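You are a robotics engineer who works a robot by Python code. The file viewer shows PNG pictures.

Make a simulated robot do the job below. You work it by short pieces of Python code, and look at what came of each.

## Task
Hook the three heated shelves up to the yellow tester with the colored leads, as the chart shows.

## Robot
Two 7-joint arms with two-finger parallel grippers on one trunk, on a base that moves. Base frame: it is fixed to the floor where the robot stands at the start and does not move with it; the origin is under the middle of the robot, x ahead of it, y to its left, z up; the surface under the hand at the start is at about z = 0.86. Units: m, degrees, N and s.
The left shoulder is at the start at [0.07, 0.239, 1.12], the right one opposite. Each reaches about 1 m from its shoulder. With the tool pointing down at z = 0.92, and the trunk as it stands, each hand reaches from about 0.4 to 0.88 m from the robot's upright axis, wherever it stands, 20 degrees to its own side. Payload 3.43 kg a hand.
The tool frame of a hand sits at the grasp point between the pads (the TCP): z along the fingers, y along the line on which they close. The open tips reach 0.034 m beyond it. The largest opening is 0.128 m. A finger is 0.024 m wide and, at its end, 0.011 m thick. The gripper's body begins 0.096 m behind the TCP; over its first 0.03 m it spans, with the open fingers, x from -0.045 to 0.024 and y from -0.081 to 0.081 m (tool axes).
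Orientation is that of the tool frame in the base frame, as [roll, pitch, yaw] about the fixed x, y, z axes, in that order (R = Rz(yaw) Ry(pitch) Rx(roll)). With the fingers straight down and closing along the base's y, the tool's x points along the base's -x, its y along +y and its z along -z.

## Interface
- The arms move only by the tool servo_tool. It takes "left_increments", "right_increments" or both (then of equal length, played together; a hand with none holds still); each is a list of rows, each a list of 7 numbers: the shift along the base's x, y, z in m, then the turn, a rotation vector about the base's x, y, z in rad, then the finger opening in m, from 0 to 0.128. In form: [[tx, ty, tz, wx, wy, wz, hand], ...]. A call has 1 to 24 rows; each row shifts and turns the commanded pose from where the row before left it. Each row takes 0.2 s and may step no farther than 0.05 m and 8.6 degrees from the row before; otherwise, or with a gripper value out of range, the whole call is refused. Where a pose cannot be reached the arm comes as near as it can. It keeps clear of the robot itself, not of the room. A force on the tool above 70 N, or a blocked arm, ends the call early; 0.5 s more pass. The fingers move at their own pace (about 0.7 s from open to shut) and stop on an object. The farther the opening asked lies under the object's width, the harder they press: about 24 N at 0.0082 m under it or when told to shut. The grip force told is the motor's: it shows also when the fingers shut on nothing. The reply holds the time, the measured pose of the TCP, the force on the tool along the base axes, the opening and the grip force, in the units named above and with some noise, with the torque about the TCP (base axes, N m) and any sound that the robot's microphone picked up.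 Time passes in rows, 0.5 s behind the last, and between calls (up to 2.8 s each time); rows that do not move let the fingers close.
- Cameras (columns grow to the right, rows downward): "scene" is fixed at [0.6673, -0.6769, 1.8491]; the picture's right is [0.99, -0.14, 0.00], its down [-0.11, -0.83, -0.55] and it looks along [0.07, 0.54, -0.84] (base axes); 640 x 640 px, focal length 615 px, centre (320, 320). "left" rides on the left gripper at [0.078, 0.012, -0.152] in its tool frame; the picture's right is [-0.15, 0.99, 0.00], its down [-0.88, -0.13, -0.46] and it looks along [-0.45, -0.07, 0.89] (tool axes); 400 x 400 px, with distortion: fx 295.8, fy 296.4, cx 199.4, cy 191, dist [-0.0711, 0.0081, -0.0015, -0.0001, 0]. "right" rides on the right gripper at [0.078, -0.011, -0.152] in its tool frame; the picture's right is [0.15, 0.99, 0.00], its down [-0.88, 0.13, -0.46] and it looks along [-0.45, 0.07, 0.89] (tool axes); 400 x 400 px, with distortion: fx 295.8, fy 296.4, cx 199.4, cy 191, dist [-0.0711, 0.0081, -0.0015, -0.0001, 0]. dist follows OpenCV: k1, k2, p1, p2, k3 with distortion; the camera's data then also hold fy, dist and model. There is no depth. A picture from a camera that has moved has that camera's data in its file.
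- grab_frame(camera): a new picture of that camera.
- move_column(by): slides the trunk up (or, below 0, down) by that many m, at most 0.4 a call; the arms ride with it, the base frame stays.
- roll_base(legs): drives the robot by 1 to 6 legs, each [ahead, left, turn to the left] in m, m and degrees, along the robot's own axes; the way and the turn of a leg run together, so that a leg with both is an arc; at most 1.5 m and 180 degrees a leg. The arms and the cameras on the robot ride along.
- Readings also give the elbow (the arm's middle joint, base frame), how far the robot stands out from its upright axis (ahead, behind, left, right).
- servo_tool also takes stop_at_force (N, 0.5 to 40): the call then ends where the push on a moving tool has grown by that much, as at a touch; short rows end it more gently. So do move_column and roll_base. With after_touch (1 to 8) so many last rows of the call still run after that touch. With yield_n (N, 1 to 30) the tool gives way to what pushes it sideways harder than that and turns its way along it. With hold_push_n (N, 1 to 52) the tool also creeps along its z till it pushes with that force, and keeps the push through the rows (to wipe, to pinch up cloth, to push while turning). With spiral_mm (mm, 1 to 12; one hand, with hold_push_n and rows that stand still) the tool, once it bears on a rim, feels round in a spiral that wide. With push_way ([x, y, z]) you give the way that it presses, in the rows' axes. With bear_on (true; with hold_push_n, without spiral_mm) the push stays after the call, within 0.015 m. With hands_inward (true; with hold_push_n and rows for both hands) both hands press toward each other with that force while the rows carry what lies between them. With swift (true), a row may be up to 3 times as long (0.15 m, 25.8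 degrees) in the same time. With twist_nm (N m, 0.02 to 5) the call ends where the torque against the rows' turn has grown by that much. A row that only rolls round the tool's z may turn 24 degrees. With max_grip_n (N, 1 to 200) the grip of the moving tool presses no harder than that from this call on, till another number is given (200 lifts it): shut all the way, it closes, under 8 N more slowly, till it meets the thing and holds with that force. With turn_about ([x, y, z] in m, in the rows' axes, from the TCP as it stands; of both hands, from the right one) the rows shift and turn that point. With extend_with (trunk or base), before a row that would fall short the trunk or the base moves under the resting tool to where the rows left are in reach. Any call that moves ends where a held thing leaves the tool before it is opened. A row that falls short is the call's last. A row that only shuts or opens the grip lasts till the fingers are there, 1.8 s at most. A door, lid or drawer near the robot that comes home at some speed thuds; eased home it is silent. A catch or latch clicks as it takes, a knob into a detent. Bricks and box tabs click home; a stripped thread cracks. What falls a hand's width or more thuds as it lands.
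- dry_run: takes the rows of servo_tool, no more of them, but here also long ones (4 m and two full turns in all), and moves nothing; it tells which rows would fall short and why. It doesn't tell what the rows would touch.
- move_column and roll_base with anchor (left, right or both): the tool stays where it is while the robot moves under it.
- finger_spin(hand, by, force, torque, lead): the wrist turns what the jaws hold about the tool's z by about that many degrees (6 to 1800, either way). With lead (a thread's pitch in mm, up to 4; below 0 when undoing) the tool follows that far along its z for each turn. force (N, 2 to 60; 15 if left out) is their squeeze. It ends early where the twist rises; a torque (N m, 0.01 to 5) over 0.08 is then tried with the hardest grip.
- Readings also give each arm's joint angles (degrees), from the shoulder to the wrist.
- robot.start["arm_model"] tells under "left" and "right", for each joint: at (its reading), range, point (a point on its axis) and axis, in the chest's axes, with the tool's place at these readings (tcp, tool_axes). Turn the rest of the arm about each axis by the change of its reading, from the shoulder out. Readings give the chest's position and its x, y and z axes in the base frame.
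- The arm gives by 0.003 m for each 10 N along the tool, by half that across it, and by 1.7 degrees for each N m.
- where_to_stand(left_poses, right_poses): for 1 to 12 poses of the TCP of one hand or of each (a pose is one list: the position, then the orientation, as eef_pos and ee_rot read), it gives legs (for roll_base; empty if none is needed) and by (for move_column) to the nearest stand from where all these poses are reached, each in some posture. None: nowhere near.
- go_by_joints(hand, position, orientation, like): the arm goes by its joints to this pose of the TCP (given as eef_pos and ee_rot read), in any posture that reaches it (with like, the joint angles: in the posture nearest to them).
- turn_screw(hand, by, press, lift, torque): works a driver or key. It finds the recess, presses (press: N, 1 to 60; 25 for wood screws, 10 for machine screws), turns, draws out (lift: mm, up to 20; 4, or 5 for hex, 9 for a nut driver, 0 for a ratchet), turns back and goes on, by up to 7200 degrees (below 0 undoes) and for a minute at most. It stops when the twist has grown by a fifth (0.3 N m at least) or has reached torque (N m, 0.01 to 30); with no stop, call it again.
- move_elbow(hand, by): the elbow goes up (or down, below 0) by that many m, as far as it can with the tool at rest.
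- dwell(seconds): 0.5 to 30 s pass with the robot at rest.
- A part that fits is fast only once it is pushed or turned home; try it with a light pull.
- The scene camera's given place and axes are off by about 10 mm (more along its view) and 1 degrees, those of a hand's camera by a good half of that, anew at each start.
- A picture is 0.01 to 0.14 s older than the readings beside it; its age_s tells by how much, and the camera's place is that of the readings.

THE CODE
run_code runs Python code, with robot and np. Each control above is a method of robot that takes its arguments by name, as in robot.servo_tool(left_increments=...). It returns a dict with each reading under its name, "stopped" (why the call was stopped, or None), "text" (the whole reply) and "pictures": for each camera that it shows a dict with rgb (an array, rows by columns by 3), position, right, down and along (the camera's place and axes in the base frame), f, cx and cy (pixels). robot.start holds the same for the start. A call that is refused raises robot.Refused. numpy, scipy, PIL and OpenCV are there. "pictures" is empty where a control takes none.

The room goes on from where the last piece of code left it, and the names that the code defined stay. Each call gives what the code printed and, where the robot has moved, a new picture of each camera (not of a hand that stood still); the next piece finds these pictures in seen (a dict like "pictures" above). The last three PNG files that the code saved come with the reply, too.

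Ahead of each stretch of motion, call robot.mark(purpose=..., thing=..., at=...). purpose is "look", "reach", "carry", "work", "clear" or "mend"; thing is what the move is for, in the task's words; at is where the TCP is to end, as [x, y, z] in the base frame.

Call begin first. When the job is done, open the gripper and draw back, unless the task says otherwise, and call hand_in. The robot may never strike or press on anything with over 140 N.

Request:
begin()

```text
The code runs in /workdir/runs/start0.
time_s: 0.0
left_eef_pos: [0.6263, 0.303, 1.2238]
left_ee_rot: [179.9, -0.2, -179.9]
left_contact_force: [-0.4, -0.6, -0.3]
left_ft_torque: [0.01, 0.01, -0.01]
left_width: 0.1282
left_gripper_force: 0.0
left_joint angles: [121.6, 37.9, -89.5, 74.5, -70.0, 115.2, -138.7]
left_elbow: [0.3774, 0.4766, 1.3098]
right_eef_pos: [0.4066, -0.173, 1.2352]
right_ee_rot: [179.9, -0.1, -180.0]
right_contact_force: [-0.2, -0.5, 0.1]
right_ft_torque: [-0.01, 0.0, 0.0]
right_width: 0.1278
right_gripper_force: 0.0
right_joint angles: [119.6, 36.2, -66.3, 111.7, -48.8, 115.0, -89.6]
right_elbow: [0.3824, -0.4682, 1.3111]
trunk travel left (down, up): [-0.6, 0.34]
robot x, y, heading: [0.0007, -0.0001, 0.1]
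stands out: [0.684, 0.299, 0.551, 0.548]
chest position: [0.0057, 0.0007, 1.1188]
chest axes: [[1.0, 0.0, -0.004], [0.0, 1.0, -0.0003], [0.004, 0.0003, 1.0]]
at 0 s; pictures: scene, right, left
```

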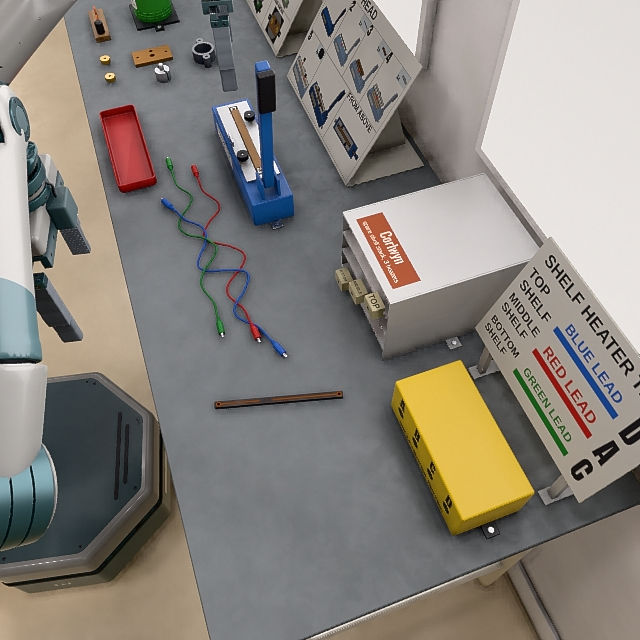

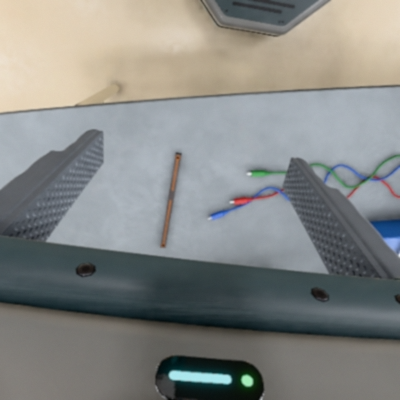

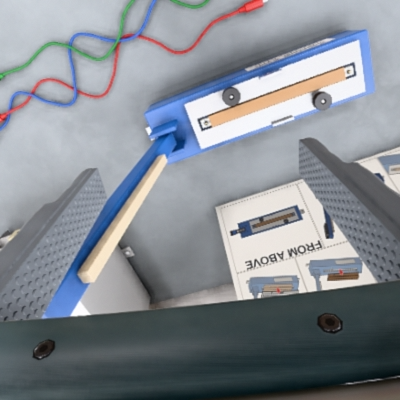

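```python
from PIL import Image
import cv2, json
print(robot.start.keys())
for k,p in robot.start['pictures'].items():
    print(k,{a:b for a,b in p.items() if a!='rgb'})
print(robot.start['arm_model'])
def crop(p,box,s,name):
    im=Image.fromarray(p['rgb'] if isinstance(p,dict) else p).crop(box)
    im=im.resize((int(im.width*s),int(im.height*s)),Image.LANCZOS); im.save(name)
S=robot.start['pictures']
crop(S['scene'],(310,160,640,560),3,'a.png')
crop(S['scene'],(130,130,330,400),4,'b.png')
crop(S['scene'],(320,240,410,360),9,'c.png')
```

```text
dict_keys(['stopped', 'text', 'time_s', 'left_eef_pos', 'left_ee_rot', 'left_contact_force', 'left_ft_torque', 'left_width', 'left_gripper_force', 'left_joint angles', 'left_elbow', 'right_eef_pos', 'right_ee_rot', 'right_contact_force', 'right_ft_torque', 'right_width', 'right_gripper_force', 'right_joint angles', 'right_elbow', 'trunk travel left (down, up)', 'robot x, y, heading', 'stands out', 'chest position', 'chest axes', 'pictures', 'arm_model'])
scene {'position': array([ 0.6673, -0.6769,  1.8491]), 'right': array([ 0.9908, -0.1355,  0.    ]), 'down': array([-0.1135, -0.8295, -0.5469]), 'along': array([ 0.0741,  0.5418, -0.8372]), 'f': 614.8, 'cx': 320.0, 'cy': 320.0, 'age_s': 0.048}
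right {'position': array([ 0.3302, -0.184 ,  1.3877]), 'right': array([-0.1445,  0.9895,  0.0023]), 'down': array([0.8804, 0.1275, 0.4568]), 'along': array([ 0.4517,  0.068 , -0.8896]), 'f': 295.8, 'cx': 199.4, 'cy': 191.0, 'fy': 296.4, 'dist': array([-0.0711,  0.0081, -0.0015, -0.0001,  0.    ]), 'model': 'radial', 'age_s': 0.048}
left {'position': array([0.5481, 0.3149, 1.3752]), 'right': array([ 0.1457,  0.9894, -0.0013]), 'down': array([ 0.8802, -0.1289,  0.4567]), 'along': array([ 0.4517, -0.0676, -0.8896]), 'f': 295.8, 'cx': 199.4, 'cy': 191.0, 'fy': 296.4, 'dist': array([-0.0711,  0.0081, -0.0015, -0.0001,  0.    ]), 'model': 'radial', 'age_s': 0.036}
{'left': {'at': [121.61, 37.92, -89.47, 74.52, -70.02, 115.22, -138.71], 'range': [[-66.0, 170.0], [-23.0, 147.0], [-147.0, 147.0], [2.0, 144.0], [-164.0, 164.0], [-115.0, 115.0], [-172.0, 172.0]], 'point': [[0.0656, 0.163, 0.0007], [0.0656, 0.2391, 0.0007], [0.1517, 0.3181, 0.0542], [0.3696, 0.4766, 0.1898], [0.4591, 0.4386, 0.2464], [0.6142, 0.3021, 0.345], [0.6145, 0.3021, 0.29]], 'axis': [[0.0, -1.0, -0.0003], [-0.5274, -0.0002, 0.8496], [-0.6702, -0.6145, -0.4162], [0.5322, -0.007, -0.8466], [-0.6774, 0.5963, -0.4308], [0.6591, 0.7521, 0.0046], [-0.0069, 0.0, 1.0]], 'slides': [False, False, False, False, False, False, False], 'tcp': [0.6158, 0.3021, 0.109], 'tool_axes': [[-1.0, -0.001, -0.0069], [-0.001, 1.0, 0.0], [0.0069, 0.0, -1.0]]}, 'right': {'at': [119.6, 36.22, -66.32, 111.73, -48.79, 115.03, -89.6], 'range': [[-66.0, 170.0], [-23.0, 147.0], [-147.0, 147.0], [2.0, 144.0], [-164.0, 164.0], [-115.0, 115.0], [-172.0, 172.0]], 'point': [[0.0656, -0.1636, 0.0006], [0.0656, -0.2398, 0.0006], [0.1555, -0.3157, 0.0521], [0.3742, -0.4688, 0.1926], [0.3978, -0.3803, 0.258], [0.3958, -0.1732, 0.3554], [0.3962, -0.1731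, 0.3004]], 'axis': [[0.0, -1.0, -0.0003], [0.4974, 0.0002, -0.8675], [0.6999, -0.591, 0.4012], [-0.6614, -0.3243, 0.6763], [-0.0086, 0.9049, 0.4254], [-1.0, -0.0063, -0.0068], [0.0068, 0.0026, -1.0]], 'slides': [False, False, False, False, False, False, False], 'tcp': [0.3974, -0.1726, 0.1194], 'tool_axes': [[-1.0, 0.0007, -0.0068], [0.0007, 1.0, 0.0026], [0.0068, 0.0026, -1.0]]}}
at 0 s; pictures: a.png, b.png, c.png
```

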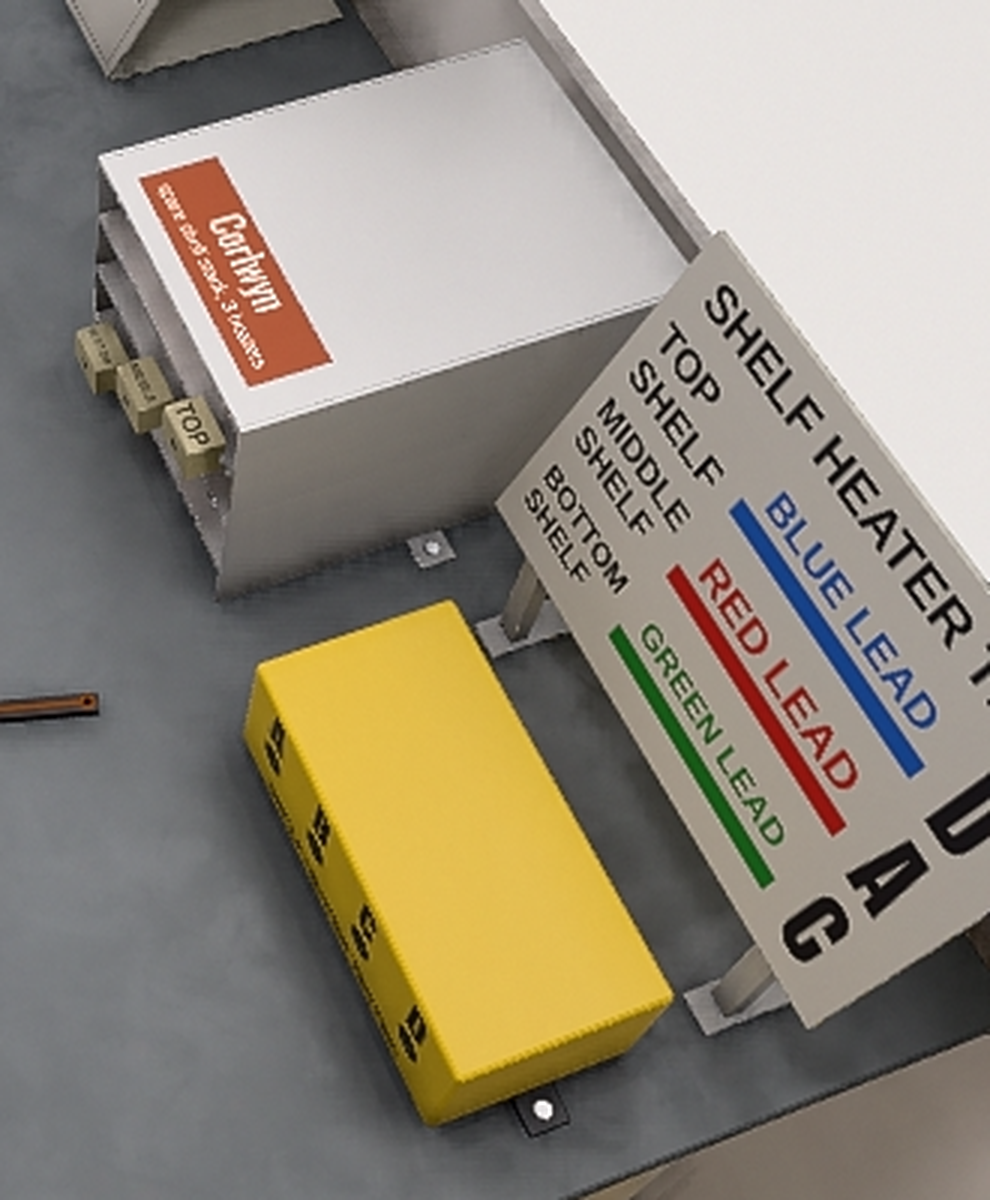

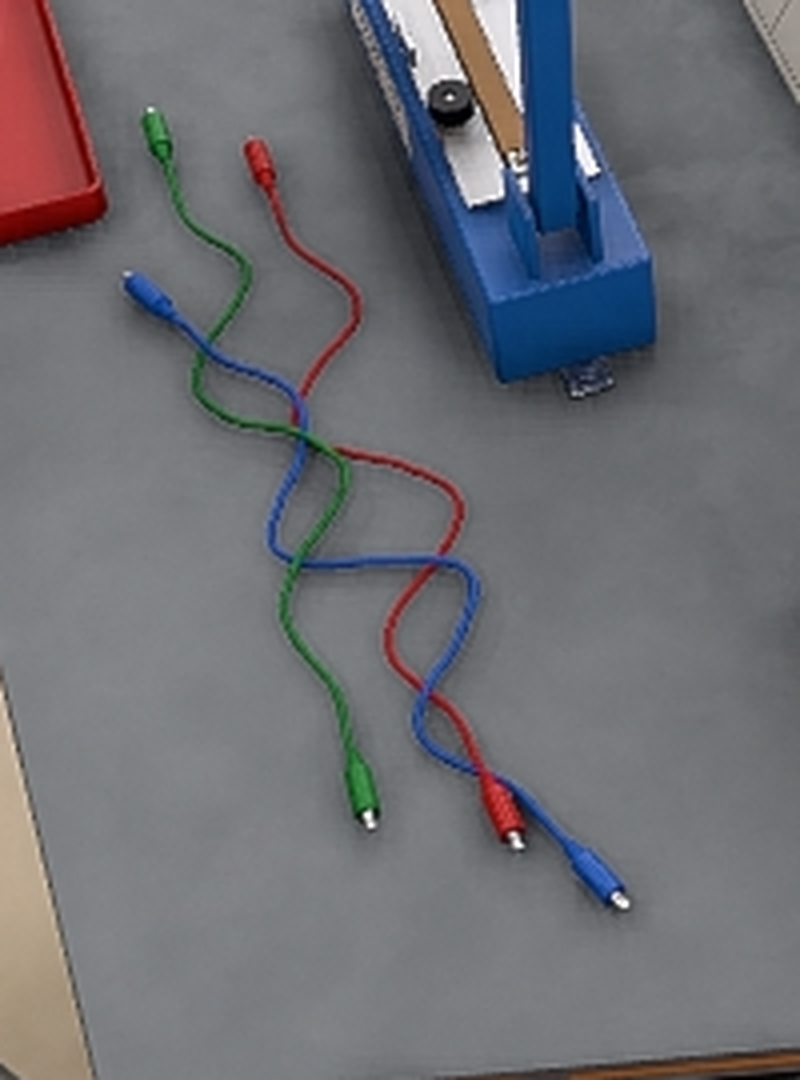

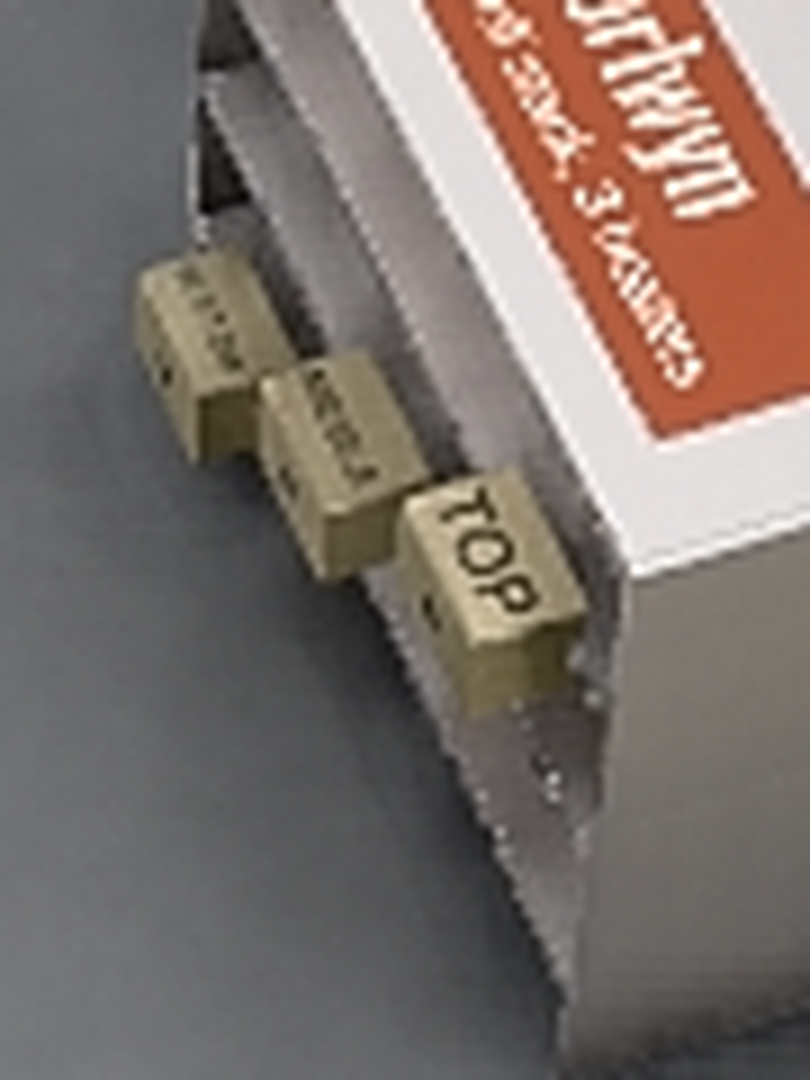

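```python
from scipy.spatial.transform import Rotation as Rot
np.set_printoptions(precision=4,suppress=True,linewidth=150)
def ray(p,u,v):
    if 'dist' in p:
        K=np.array([[p['f'],0,p['cx']],[0,p['fy'],p['cy']],[0,0,1]])
        x,y=cv2.undistortPoints(np.array([[[u,v]]],float),K,np.array(p['dist'])).ravel()
    else:
        x=(u-p['cx'])/p['f']; y=(v-p['cy'])/p['f']
    d=x*np.array(p['right'])+y*np.array(p['down'])+np.array(p['along'])
    return np.array(p['position']),d/np.linalg.norm(d)
def onz(p,u,v,z):
    o,d=ray(p,u,v); return o+d*(z-o[2])/d[2]
def proj(p,X):
    X=np.atleast_2d(X)-np.array(p['position'])
    c=np.stack([X@p['right'],X@p['down'],X@p['along']],1)
    x=c[:,0]/c[:,2]; y=c[:,1]/c[:,2]
    if 'dist' in p:
        k1,k2,p1,p2,k3=p['dist']; r=x*x+y*y; g=1+k1*r+k2*r*r+k3*r**3
        x,y=x*g+2*p1*x*y+p2*(r+2*x*x), y*g+p1*(r+2*y*y)+2*p2*x*y
    return np.stack([x*p['f']+p['cx'],y*p.get('fy',p['f'])+p['cy']],1)
def tri(*obs):
    A=np.zeros((3,3));b=np.zeros(3);R=[]
    for p,u,v in obs:
        o,d=ray(p,u,v);M=np.eye(3)-np.outer(d,d);A+=M;b+=M@o;R.append((o,M))
    X=np.linalg.solve(A,b); return X,[round(float(np.linalg.norm(M@(X-o))),4) for o,M in R]
sc=S['scene']
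for n,(u,v) in dict(gL=(169,163),rL=(195,171),bL=(167,204),gR=(220.5,327),rR=(256,333),bR=(279.5,349),stackFR=(383,360),stackscrew=(454,343),testFR=(453,535),testFL=(392,407),testscrew=(491,530),barL=(216,405),barR=(343,395),edge1=(210,638),edge2=(100,175)).items():
    print(n,onz(sc,u,v,0.865))
print(tri((sc,222.5,335),(S['right'],249,174)))
print(tri((sc,259,340),(S['right'],231,202)))
print(tri((sc,285,355),(S['right'],209,218)))
crop(S['right'],(190,130,400,260),5,'a.png')
crop(S['left'],(0,0,300,150),4,'b.png')
```

```text
gL [0.4694 0.4333 0.865 ]
rL [0.5279 0.399  0.865 ]
bL [0.4648 0.3045 0.865 ]
gR [ 0.5652 -0.0302  0.865 ]
rR [ 0.6308 -0.0527  0.865 ]
bR [ 0.6713 -0.0935  0.865 ]
stackFR [ 0.857  -0.1425  0.865 ]
stackscrew [ 0.9952 -0.1247  0.865 ]
testFR [ 0.9053 -0.4641  0.865 ]
testFL [ 0.8546 -0.2373  0.865 ]
testscrew [ 0.9661 -0.4647  0.865 ]
barL [ 0.5496 -0.1917  0.865 ]
barR [ 0.7733 -0.2027  0.865 ]
edge1 [ 0.5251 -0.5565  0.865 ]
edge2 [0.3148 0.4152 0.865 ]
(array([ 0.5613, -0.0415,  0.841 ]), [0.0084, 0.0084])
(array([ 0.6297, -0.065 ,  0.8438]), [0.0093, 0.0093])
(array([ 0.6753, -0.1051,  0.8449]), [0.0093, 0.0093])
at 0 s; pictures: a.png, b.png
```

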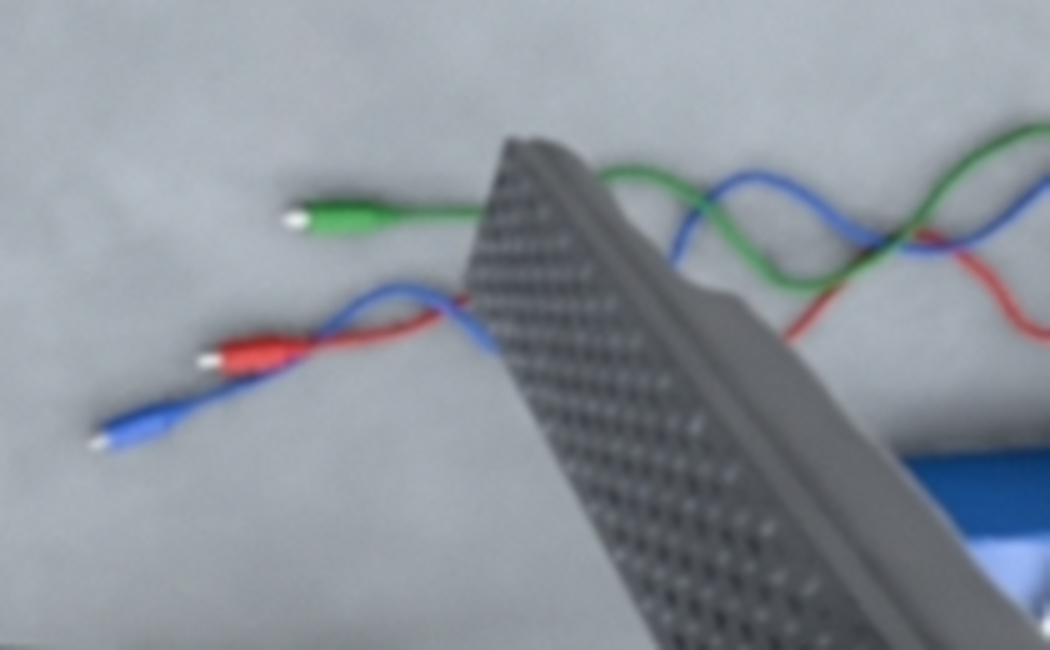

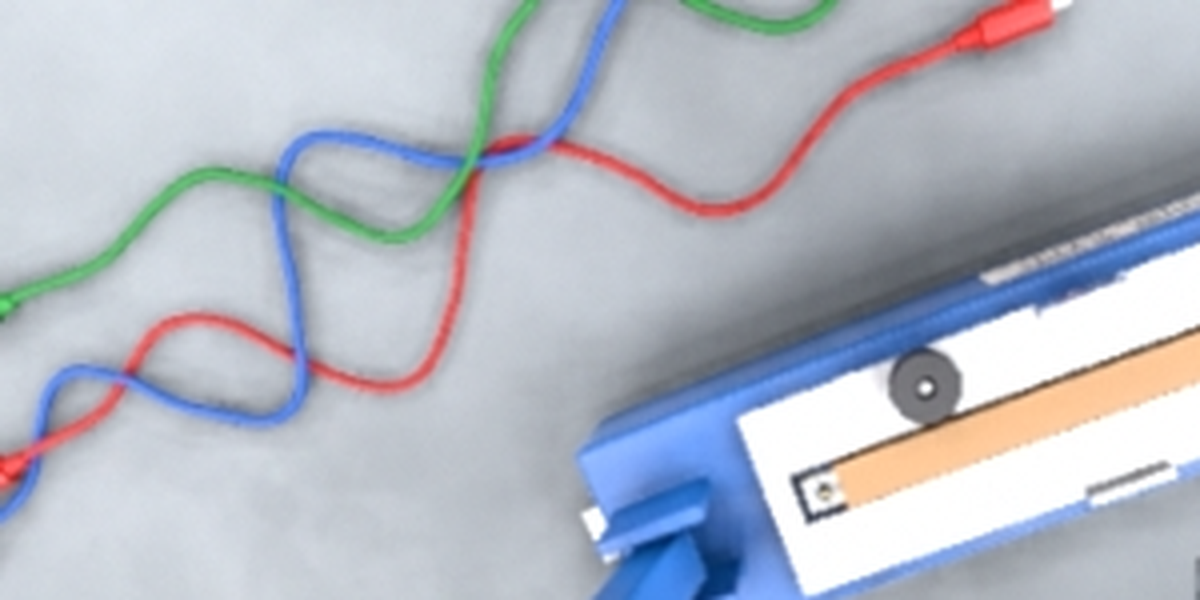

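```python
def height(p,foot,top,z0=0.86):
    F=onz(p,*foot,z0); zs=np.linspace(z0,z0+0.6,601)
    e=[np.linalg.norm(proj(p,[F[0],F[1],z])[0]-top) for z in zs]; i=np.argmin(e); return F,zs[i],e[i]
print('stack',height(sc,(383,360),(389.7,303.5)))
print('tester',height(sc,(453,535),(463,520)))
print('sealer',height(sc,(255,225),(253,205)))
for z in (1.0,1.01,1.02,1.03):
    print(z,onz(sc,389.7,303.5,z),onz(sc,342.5,212,z),onz(sc,484,173,z))
print('tester top',[onz(sc,*q,0.925) for q in [(463,520),(395.5,381),(460,360),(534,492)]])
# sockets: on plane
def onplane(p,u,v,P0,n):
    o,d=ray(p,u,v); return o+d*((P0-o)@n)/(d@n)
a=np.radians(12.2); n=np.array([np.cos(a),np.sin(a),0])
F=onz(sc,383,360,0.86)
for off in (0.02,0.03,0.04):
    print(off,[onplane(sc,u,v,F-off*n,n) for u,v in [(338,282),(352,294),(368,308)]])
T=onz(sc,453,535,0.86)
print([onplane(sc,u,v,T,n) for u,v in [(401,414),(415,446),(430,477),(446,510)]])
print('base front',[onz(sc,u,v,0.2) for u,v in [(160,420),(165,500),(110,575)]])
print('sealer top',[onz(sc,265,65,z) for z in (1.1,1.15,1.2,1.25)])
print(tri((sc,265,68),(S['left'],75,300)))
print(tri((sc,194,165),(S['left'],267,0)))
crop(sc,(380,380,480,540),7,'a.png')
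crop(sc,(0,0,330,330),3,'b.png')
```

```text
stack (array([ 0.858 , -0.1398,  0.86  ]), np.float64(1.041), np.float64(3.1129212871287484))
tester (array([ 0.9065, -0.463 ,  0.86  ]), np.float64(0.944), np.float64(0.5854714987227942))
sealer (array([0.6501, 0.2223, 0.86  ]), np.float64(0.921), np.float64(0.6309521790638095))
1.0 [ 0.8629 -0.1105  1.    ] [0.8166 0.1051 1.    ] [1.1067 0.1693 1.    ]
1.01 [ 0.8606 -0.1171  1.01  ] [0.8148 0.0959 1.01  ] [1.1015 0.1593 1.01  ]
1.02 [ 0.8583 -0.1238  1.02  ] [0.8131 0.0867 1.02  ] [1.0963 0.1493 1.02  ]
1.03 [ 0.856  -0.1305  1.03  ] [0.8113 0.0775 1.03  ] [1.0911 0.1394 1.03  ]
tester top [array([ 0.9109, -0.458 ,  0.925 ]), array([ 0.8586, -0.2178,  0.925 ]), array([ 0.9768, -0.1931,  0.925 ]), array([ 1.0287, -0.4319,  0.925 ])]
0.02 [array([0.8001, 0.0334, 0.8805]), array([ 0.8146, -0.0337,  0.9302]), array([ 0.8291, -0.1007,  0.9791])]
0.03 [array([0.7953, 0.008 , 0.9151]), array([ 0.8093, -0.0567,  0.963 ]), array([ 0.8233, -0.1213,  1.0102])]
0.04 [array([ 0.7906, -0.0174,  0.9497]), array([ 0.804 , -0.0797,  0.9959]), array([ 0.8175, -0.1419,  1.0413])]
[array([ 0.863 , -0.2619,  0.8867]), array([ 0.8754, -0.3189,  0.8806]), array([ 0.8874, -0.3744,  0.8824]), array([ 0.8994, -0.4299,  0.8845])]
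base front [array([0.3072, 0.1104, 0.2   ]), array([ 0.3218, -0.1261,  0.2   ]), array([ 0.1847, -0.2987,  0.2   ])]
sealer top [array([0.7072, 0.4252, 1.1   ]), array([0.7046, 0.3516, 1.15  ]), array([0.7019, 0.2781, 1.2   ]), array([0.6992, 0.2045, 1.25  ])]
(array([0.6947, 0.2098, 1.2368]), [0.0056, 0.0056])
(array([0.5155, 0.4239, 0.8606]), [0.01, 0.01])
at 0 s; pictures: a.png, b.png
```

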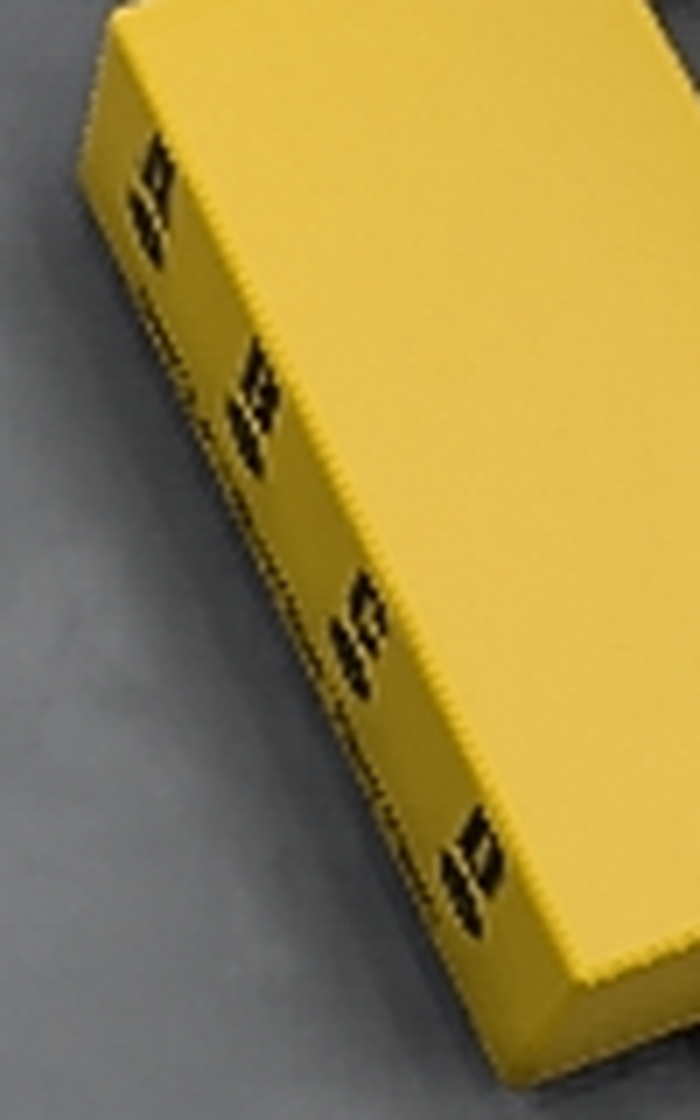

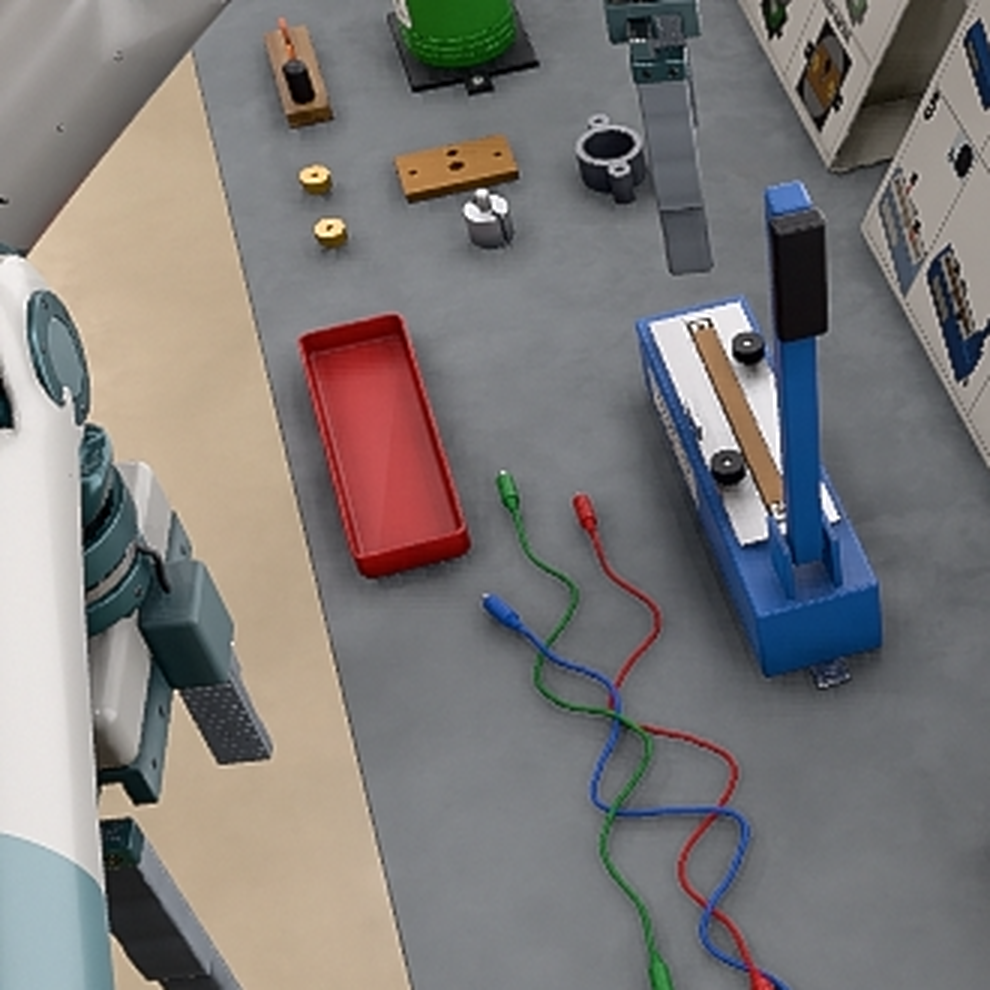

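```python
r=robot.grab_frame(camera='scene'); print(r.keys()); print(r['text'])
def avg(cam,n=6):
    rs=[robot.grab_frame(camera=cam) for i in range(n)]
    ps=[r['pictures'][cam] for r in rs]
    p=dict(ps[-1]); p['rgb']=np.mean([q['rgb'].astype(float) for q in ps],0).round().astype(np.uint8)
    for k in ('position','right','down','along'): p[k]=np.mean([q[k] for q in ps],0)
    p['sd']=np.std([q['position'] for q in ps],0); p['cam']=cam; p['r']=rs
    return p
V={}
for c in ('scene','left','right'):
    V[c+'0']=avg(c,8); print(c,V[c+'0']['position'],V[c+'0']['sd'],V[c+'0']['along'])
sc=V['scene0']
# rectify the chart
src=np.float32([[552.5,237],[476,327.5],[579.5,502.5],[677,417]])
H=cv2.getPerspectiveTransform(src,np.float32([[0,0],[0,600],[1000,600],[1000,0]]))
Image.fromarray(cv2.warpPerspective(sc['rgb'],H,(1000,600),flags=cv2.INTER_CUBIC)).save('a.png')
crop(sc,(150,145,260,260),9,'b.png')
crop(sc,(190,255,300,370),9,'c.png')
```

```text
dict_keys(['stopped', 'text', 'taken', 'pictures'])
taken
scene [ 0.6673 -0.6769  1.8491] [0. 0. 0.] [ 0.0741  0.5418 -0.8372]
left [0.5481 0.3149 1.3752] [0. 0. 0.] [ 0.4517 -0.0676 -0.8896]
right [ 0.3302 -0.184   1.3877] [0. 0. 0.] [ 0.4517  0.068  -0.8896]
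at 0 s; pictures: a.png, b.png, c.png
```

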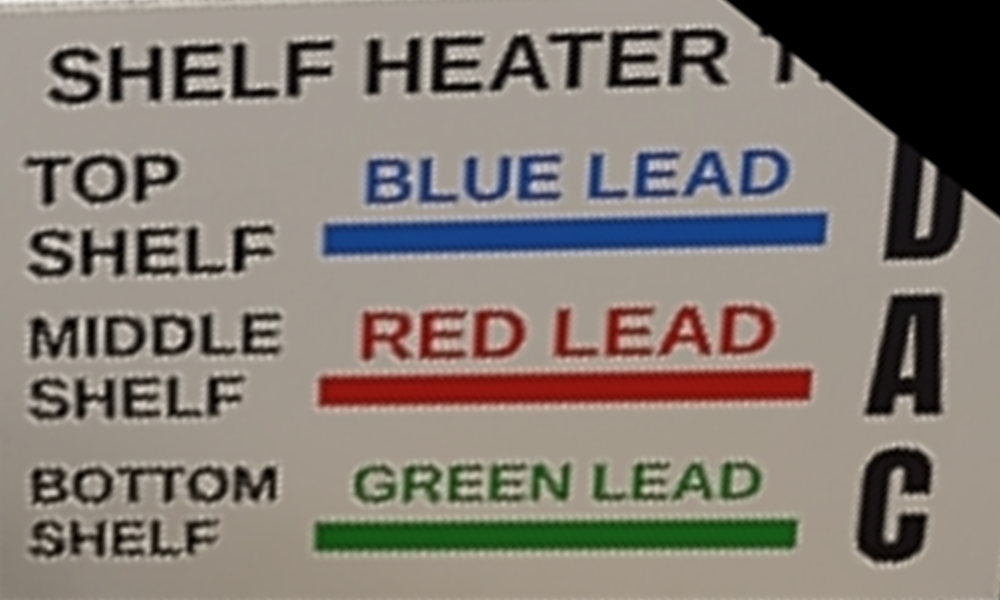

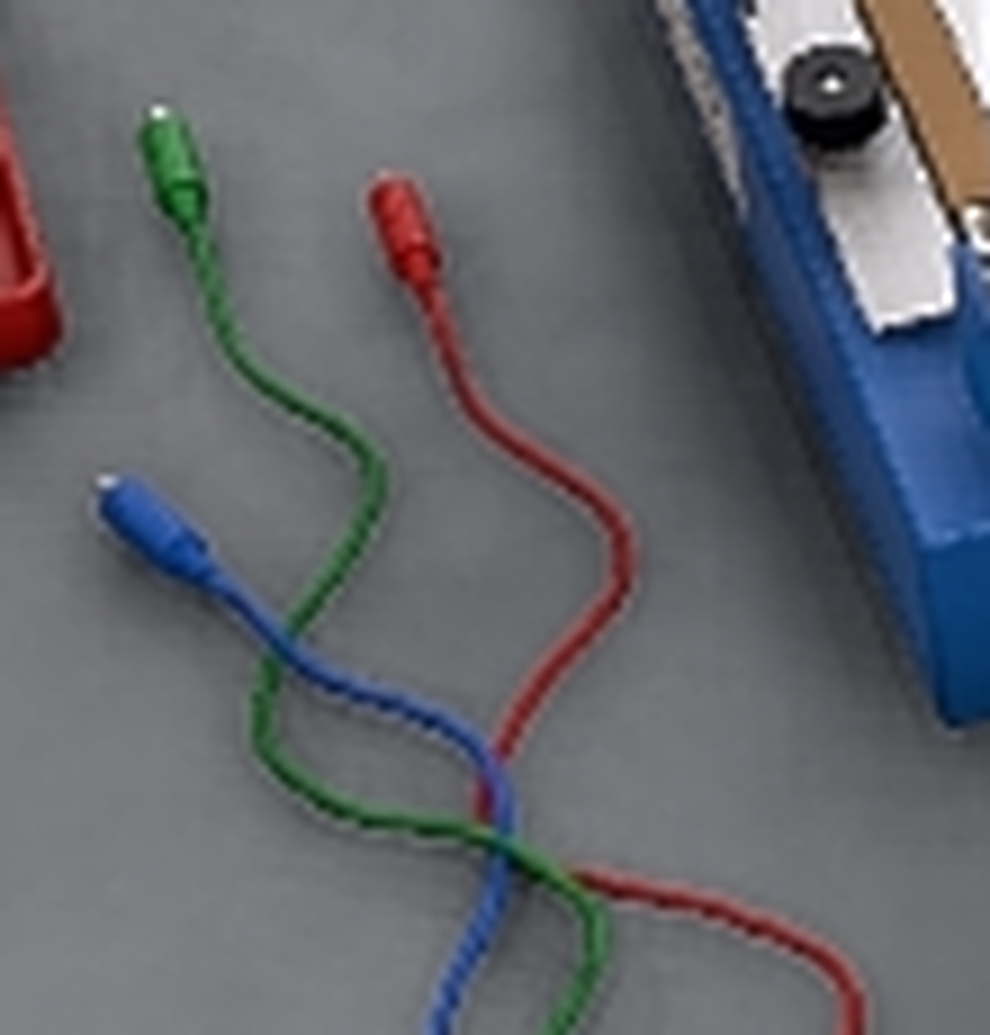

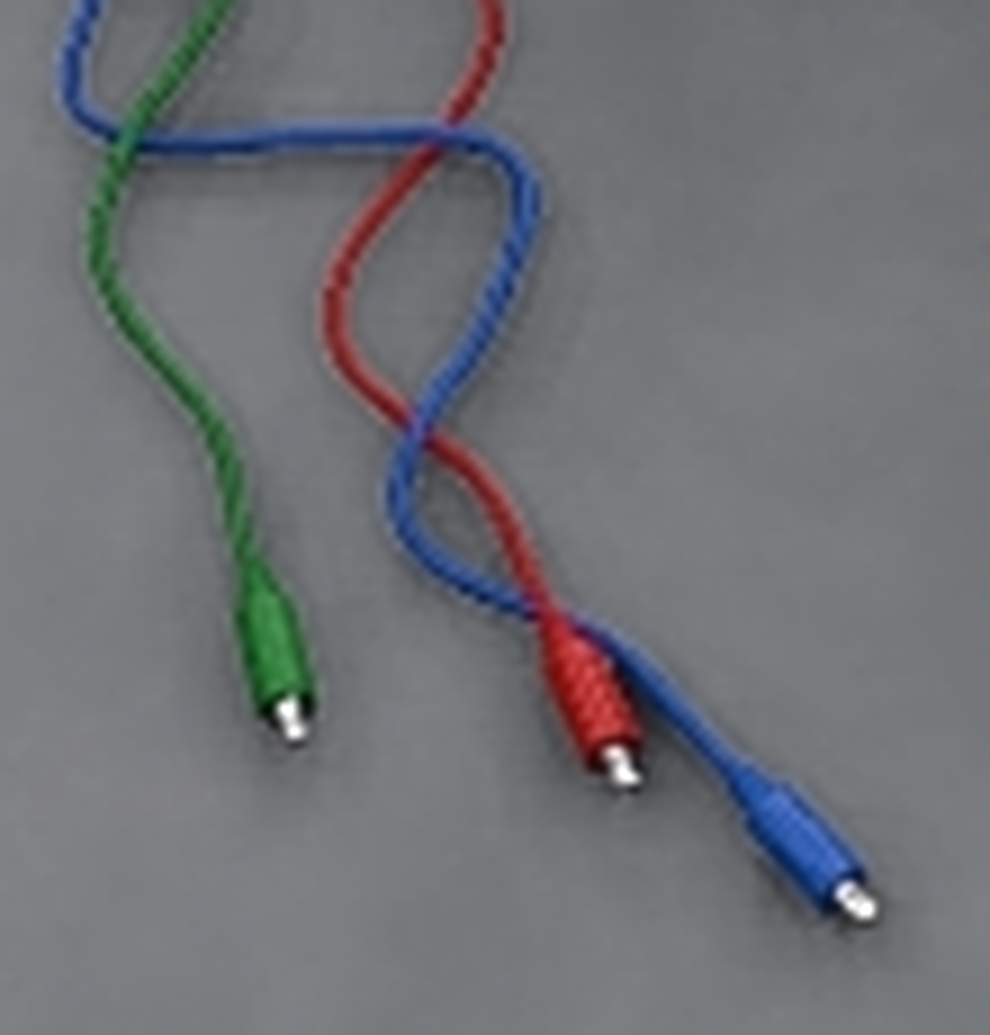

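```python
sc=V['scene0']
def zz(x,y,box,s): return (box[0]+x/s-0.5,box[1]+y/s-0.5)
B1=(150,145);B2=(190,255)
pl={'gL':(zz(158,108,B1,9),zz(190,215,B1,9)),'rL':(zz(385,170,B1,9),zz(424,280,B1,9)),'bL':(zz(105,483,B1,9),zz(210,575,B1,9)),
    'gR':(zz(297,738,B2,9),zz(250,570,B2,9)),'rR':(zz(630,782,B2,9),zz(552,618,B2,9)),'bR':(zz(868,913,B2,9),zz(742,780,B2,9))}
for k,(a,b) in pl.items():
    A=onz(sc,*a,0.867);B=onz(sc,*b,0.867);d=A-B
    print(k,A,B,np.linalg.norm(d).round(4),np.degrees(np.arctan2(d[1],d[0])).round(1))
bl=[(167,204),(173,209),(182,217),(195,224),(204,229),(206,237),(203,248),(198,261),(199,268),(206,271),(224,270),(243,270),(249,276),(245,290),(237,303),(234.5,312),(240,319),(251,323),(262,330),(273,342),(286,356)]
P=np.array([onz(sc,u,v,0.866) for u,v in bl]); print('len',np.linalg.norm(np.diff(P,axis=0),axis=1).sum())
R0=np.diag([-1.,1,-1])
def RT(psi,th): return Rot.from_euler('z',psi,degrees=True).as_matrix()@Rot.from_euler('y',-th,degrees=True).as_matrix()@R0
TIP=0.034
def tcp_of(tip,R): return np.array(tip)-R[:,2]*TIP
st={k:v for k,v in robot.start.items() if k!='pictures'}
def pose(h,r=None):
    r=r or st
    return np.array(r[h+'_eef_pos'],float),Rot.from_euler('xyz',r[h+'_ee_rot'],degrees=True).as_matrix()
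def longrows(h,poses,w=0.04):
    p,R=pose(h);rows=[]
    for q,Q in poses:
        rows.append(list(np.r_[q-p,Rot.from_matrix(Q@R.T).as_rotvec(),w]));p,R=q,Q
    return rows
def PT(tip,psi,th=20): R=RT(psi,th); return tcp_of(tip,R),R
sh=np.array([0.08,0,0])
L=longrows('left',[PT((0.47,0.29,0.97),125),PT((0.47,0.29,0.867),125),PT((0.5,0.2,1.05),60),PT(np.array((0.8,-0.126,1.01))-sh,12)])
Rr=longrows('right',[PT((0.67,-0.095,0.97),-55),PT((0.67,-0.095,0.867),-55),PT((0.7,-0.2,1.05),-20),PT(np.array((0.88,-0.435,0.895))-sh,12)])
r=robot.dry_run(left_increments=L,right_increments=Rr); print(r)
```

```text
gL [0.4654 0.4533 0.867 ] [0.4734 0.4128 0.867 ] 0.0413 101.1
rL [0.5226 0.4225 0.867 ] [0.5314 0.3815 0.867 ] 0.042 102.1
bL [0.4525 0.3219 0.867 ] [0.4777 0.2878 0.867 ] 0.0424 126.4
gR [ 0.5681 -0.0532  0.867 ] [ 0.5603 -0.0098  0.867 ] 0.0441 -79.8
rR [ 0.6359 -0.0733  0.867 ] [ 0.6229 -0.0306  0.867 ] 0.0446 -73.0
bR [ 0.6815 -0.111   0.867 ] [ 0.659  -0.0759  0.867 ] 0.0417 -57.3
len 0.5662083610471907
{'stopped': None, 'text': 'every row is in reach', 'every row is in reach': '', 'pictures': {}}
at 0 s; pictures: scene
```

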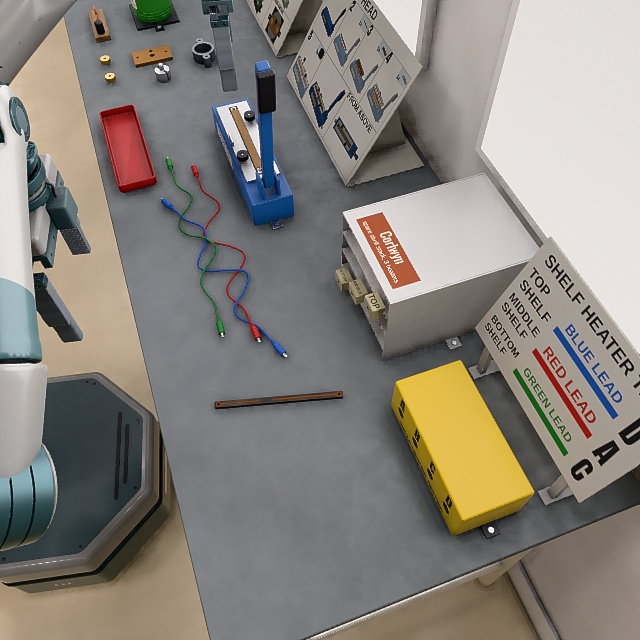

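```python
from scipy.interpolate import PchipInterpolator
LOG=[]
def upd(r,show=True):
    global st
    st.update({k:v for k,v in r.items() if k not in('pictures',)}); LOG.append(dict(st))
    if show: print(r['text'])
    return r
def state(h):
    p,R=pose(h); tip=p+R[:,2]*TIP
    psi=np.degrees(np.arctan2(-R[0,1],R[1,1])); f=np.array([np.cos(np.radians(psi)),np.sin(np.radians(psi)),0])
    th=np.degrees(np.arctan2(R[:,2]@f,-R[2,2]))
    return np.r_[tip,psi,th]
W={'left':0.128,'right':0.128}
def ease(n,a=0.25):
    t=(np.arange(n)+0.5)/n; v=np.minimum(1,np.minimum(t,1-t)/a); s=np.cumsum(v); return s/s[-1]
def path(h,keys,n,ss=None):
    """keys: list of (x,y,z,psi,th,w) of the finger tips' middle"""
    K=np.vstack([np.r_[state(h),W[h]],np.array(keys,float)])
    if ss is None: ss=np.linspace(0,1,len(K))
    else: ss=np.r_[0,ss]
    F=PchipInterpolator(ss,K) ; p,R=pose(h); rows=[]
    R_err=R@RT(K[0,3],K[0,4]).T; ev=Rot.from_matrix(R_err).as_rotvec()
    for s in ease(n):
        k=F(min(s,1)); Q=Rot.from_rotvec(ev*(1-s)).as_matrix()@RT(k[3],k[4]); q=tcp_of(k[:3],Q)
        rows.append([float(x) for x in np.r_[q-p,Rot.from_matrix(Q@R.T).as_rotvec(),np.clip(k[5],0,0.128)]]); p,R=q,Q
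    a=np.array(rows); print(h,'max step',np.linalg.norm(a[:,:3],axis=1).max().round(4),np.degrees(np.linalg.norm(a[:,3:6],axis=1).max()).round(1))
    return rows
def go(L=None,R=None,show=True,**kw):
    a={}
    if L is not None: a['left_increments']=L; W['left']=L[-1][6]
    if R is not None: a['right_increments']=R; W['right']=R[-1][6]
    return upd(robot.servo_tool(**a,**kw),show)
L=path('left',[(0.53,0.295,1.13,50,6,0.07),(0.475,0.285,0.955,126,20,0.04)],22,ss=[0.42,1])
Rr=path('right',[(0.66,-0.08,0.955,-57,20,0.04)],22)
print(robot.dry_run(left_increments=L,right_increments=Rr)['text'])
robot.mark(purpose='reach',thing='blue lead, both plugs',at=[float(x) for x in PT((0.66,-0.08,0.955),-57)[0]])
r=go(L,Rr)
print(state('left'),state('right'))
for c in ('scene','left','right'): V[c+'1']=avg(c,6)
```

```text
left max step 0.0215 8.3
right max step 0.0224 3.7
every row is in reach
time_s: 6.0
left_eef_pos: [0.4794, 0.2755, 0.9888]
left_ee_rot: [179.9, 20.0, -54.4]
left_contact_force: [-0.3, -0.1, -0.8]
left_ft_torque: [-0.01, -0.03, -0.01]
left_width: 0.0403
left_gripper_force: 0.0
left_joint angles: [128.2, 38.4, -126.4, 117.1, -63.9, 88.4, 9.9]
left_elbow: [0.36, 0.4858, 1.3253]
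right_eef_pos: [0.6528, -0.0687, 0.9873]
right_ee_rot: [-179.9, 20.1, 122.9]
right_contact_force: [-0.9, 0.0, 0.3]
right_ft_torque: [0.02, -0.02, 0.03]
right_width: 0.0401
right_gripper_force: 0.0
right_joint angles: [111.3, 13.3, -106.9, 89.8, -84.6, 91.7, -50.2]
right_elbow: [0.4699, -0.3081, 1.2669]
left joints allow a turn about the tool's z of: [190.0, -170.0]
right joints allow a turn about the tool's z of: [220.0, -120.0]
trunk travel left (down, up): [-0.6, 0.34]
robot x, y, heading: [0.0007, -0.0001, 0.1]
stands out: [0.702, 0.299, 0.57, 0.381]
chest position: [0.0047, 0.001, 1.1202]
chest axes: [[1.0, 0.0, -0.0043], [0.0, 1.0, -0.0009], [0.0043, 0.0009, 1.0]]
[  0.4726   0.2849   0.9569 125.6342  20.0001] [  0.6591  -0.0785   0.9554 -57.1344  20.1001]
at 6 s; pictures: scene, right, left
```

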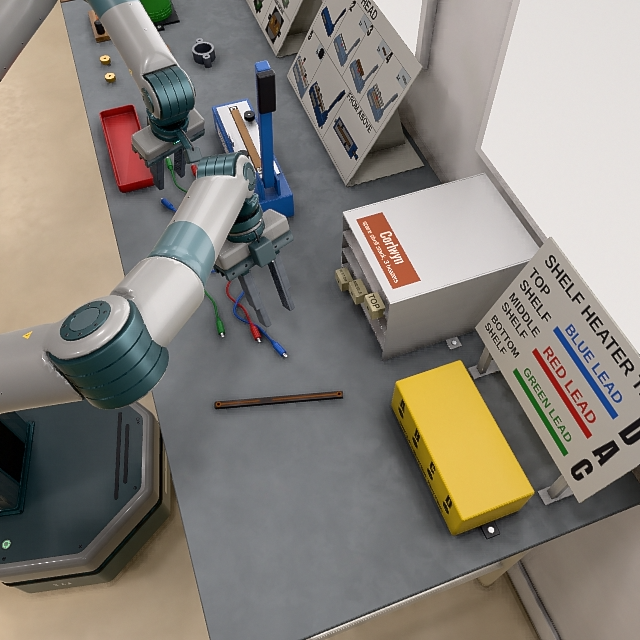

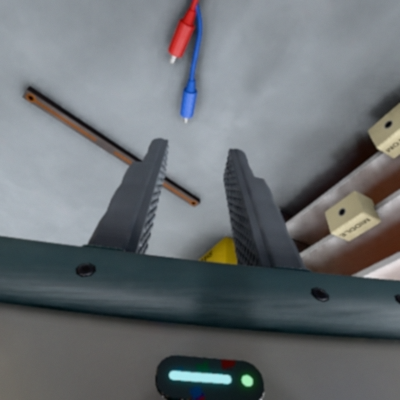

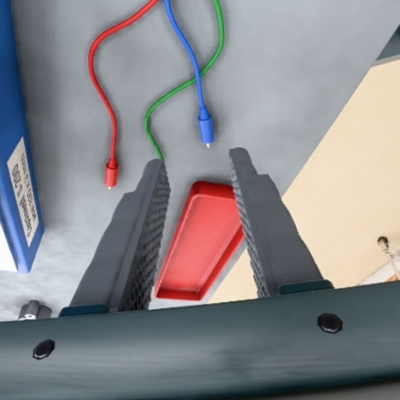

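```python
from PIL import ImageDraw
def zoom(p,box,s,name=None,pts=None,step=10):
    im=Image.fromarray(p['rgb']).crop(box); im=im.resize((im.width*s,im.height*s),Image.BICUBIC)
    d=ImageDraw.Draw(im)
    for u in range((box[0]//step+1)*step,box[2],step):
        x=(u+0.5-box[0])*s; d.line([x,0,x,8],fill=(255,255,0)); d.text((x+2,8),str(u),fill=(255,255,0))
    for v in range((box[1]//step+1)*step,box[3],step):
        y=(v+0.5-box[1])*s; d.line([0,y,8,y],fill=(255,255,0)); d.text((10,y-5),str(v),fill=(255,255,0))
    if pts is not None:
        for u,v in pts:
            x=(u+0.5-box[0])*s;y=(v+0.5-box[1])*s; d.ellipse([x-2,y-2,x+2,y+2],fill=(255,0,255))
    if name: im.save(name)
    return im
def toolpts(h,X,r=None):
    p,R=pose(h,r); return p+np.atleast_2d(X)@R.T
def corners(w): return np.array([[sx*0.012,sy*w/2,0.034] for sx in(1,-1) for sy in(-1,1)])
for h,n in (('left','a.png'),('right','b.png')):
    V[h+'1']['pose']=pose(h); V[h+'0']['pose']=pose(h,robot.start)
    q=proj(V[h+'1'],toolpts(h,corners(st[h+'_width']))); print(h,q)
    print(h,proj(V[h+'0'],toolpts(h,corners(0.128),robot.start)))
zoom(V['left1'],(140,90,260,210),8,'a.png',proj(V['left1'],toolpts('left',corners(0.0403))))
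zoom(V['right1'],(135,10,255,190),7,'b.png',proj(V['right1'],toolpts('right',corners(0.0403))))
zoom(V['right1'],(300,90,400,260),7,'c.png')
```

```text
left [[164.9281 156.7628]
 [225.1295 148.2901]
 [171.6937 188.6974]
 [228.8614 181.0834]]
left [[103.752  166.4465]
 [293.6633 139.8112]
 [113.4887 197.1329]
 [293.8492 173.2188]]
right [[173.3494 147.2229]
 [232.9553 155.694 ]
 [169.6129 179.9179]
 [226.2361 187.5382]]
right [[104.3091 136.727 ]
 [294.1413 163.1258]
 [104.2369 170.2623]
 [284.5727 194.028 ]]
at 6 s; pictures: a.png, b.png, c.png
```

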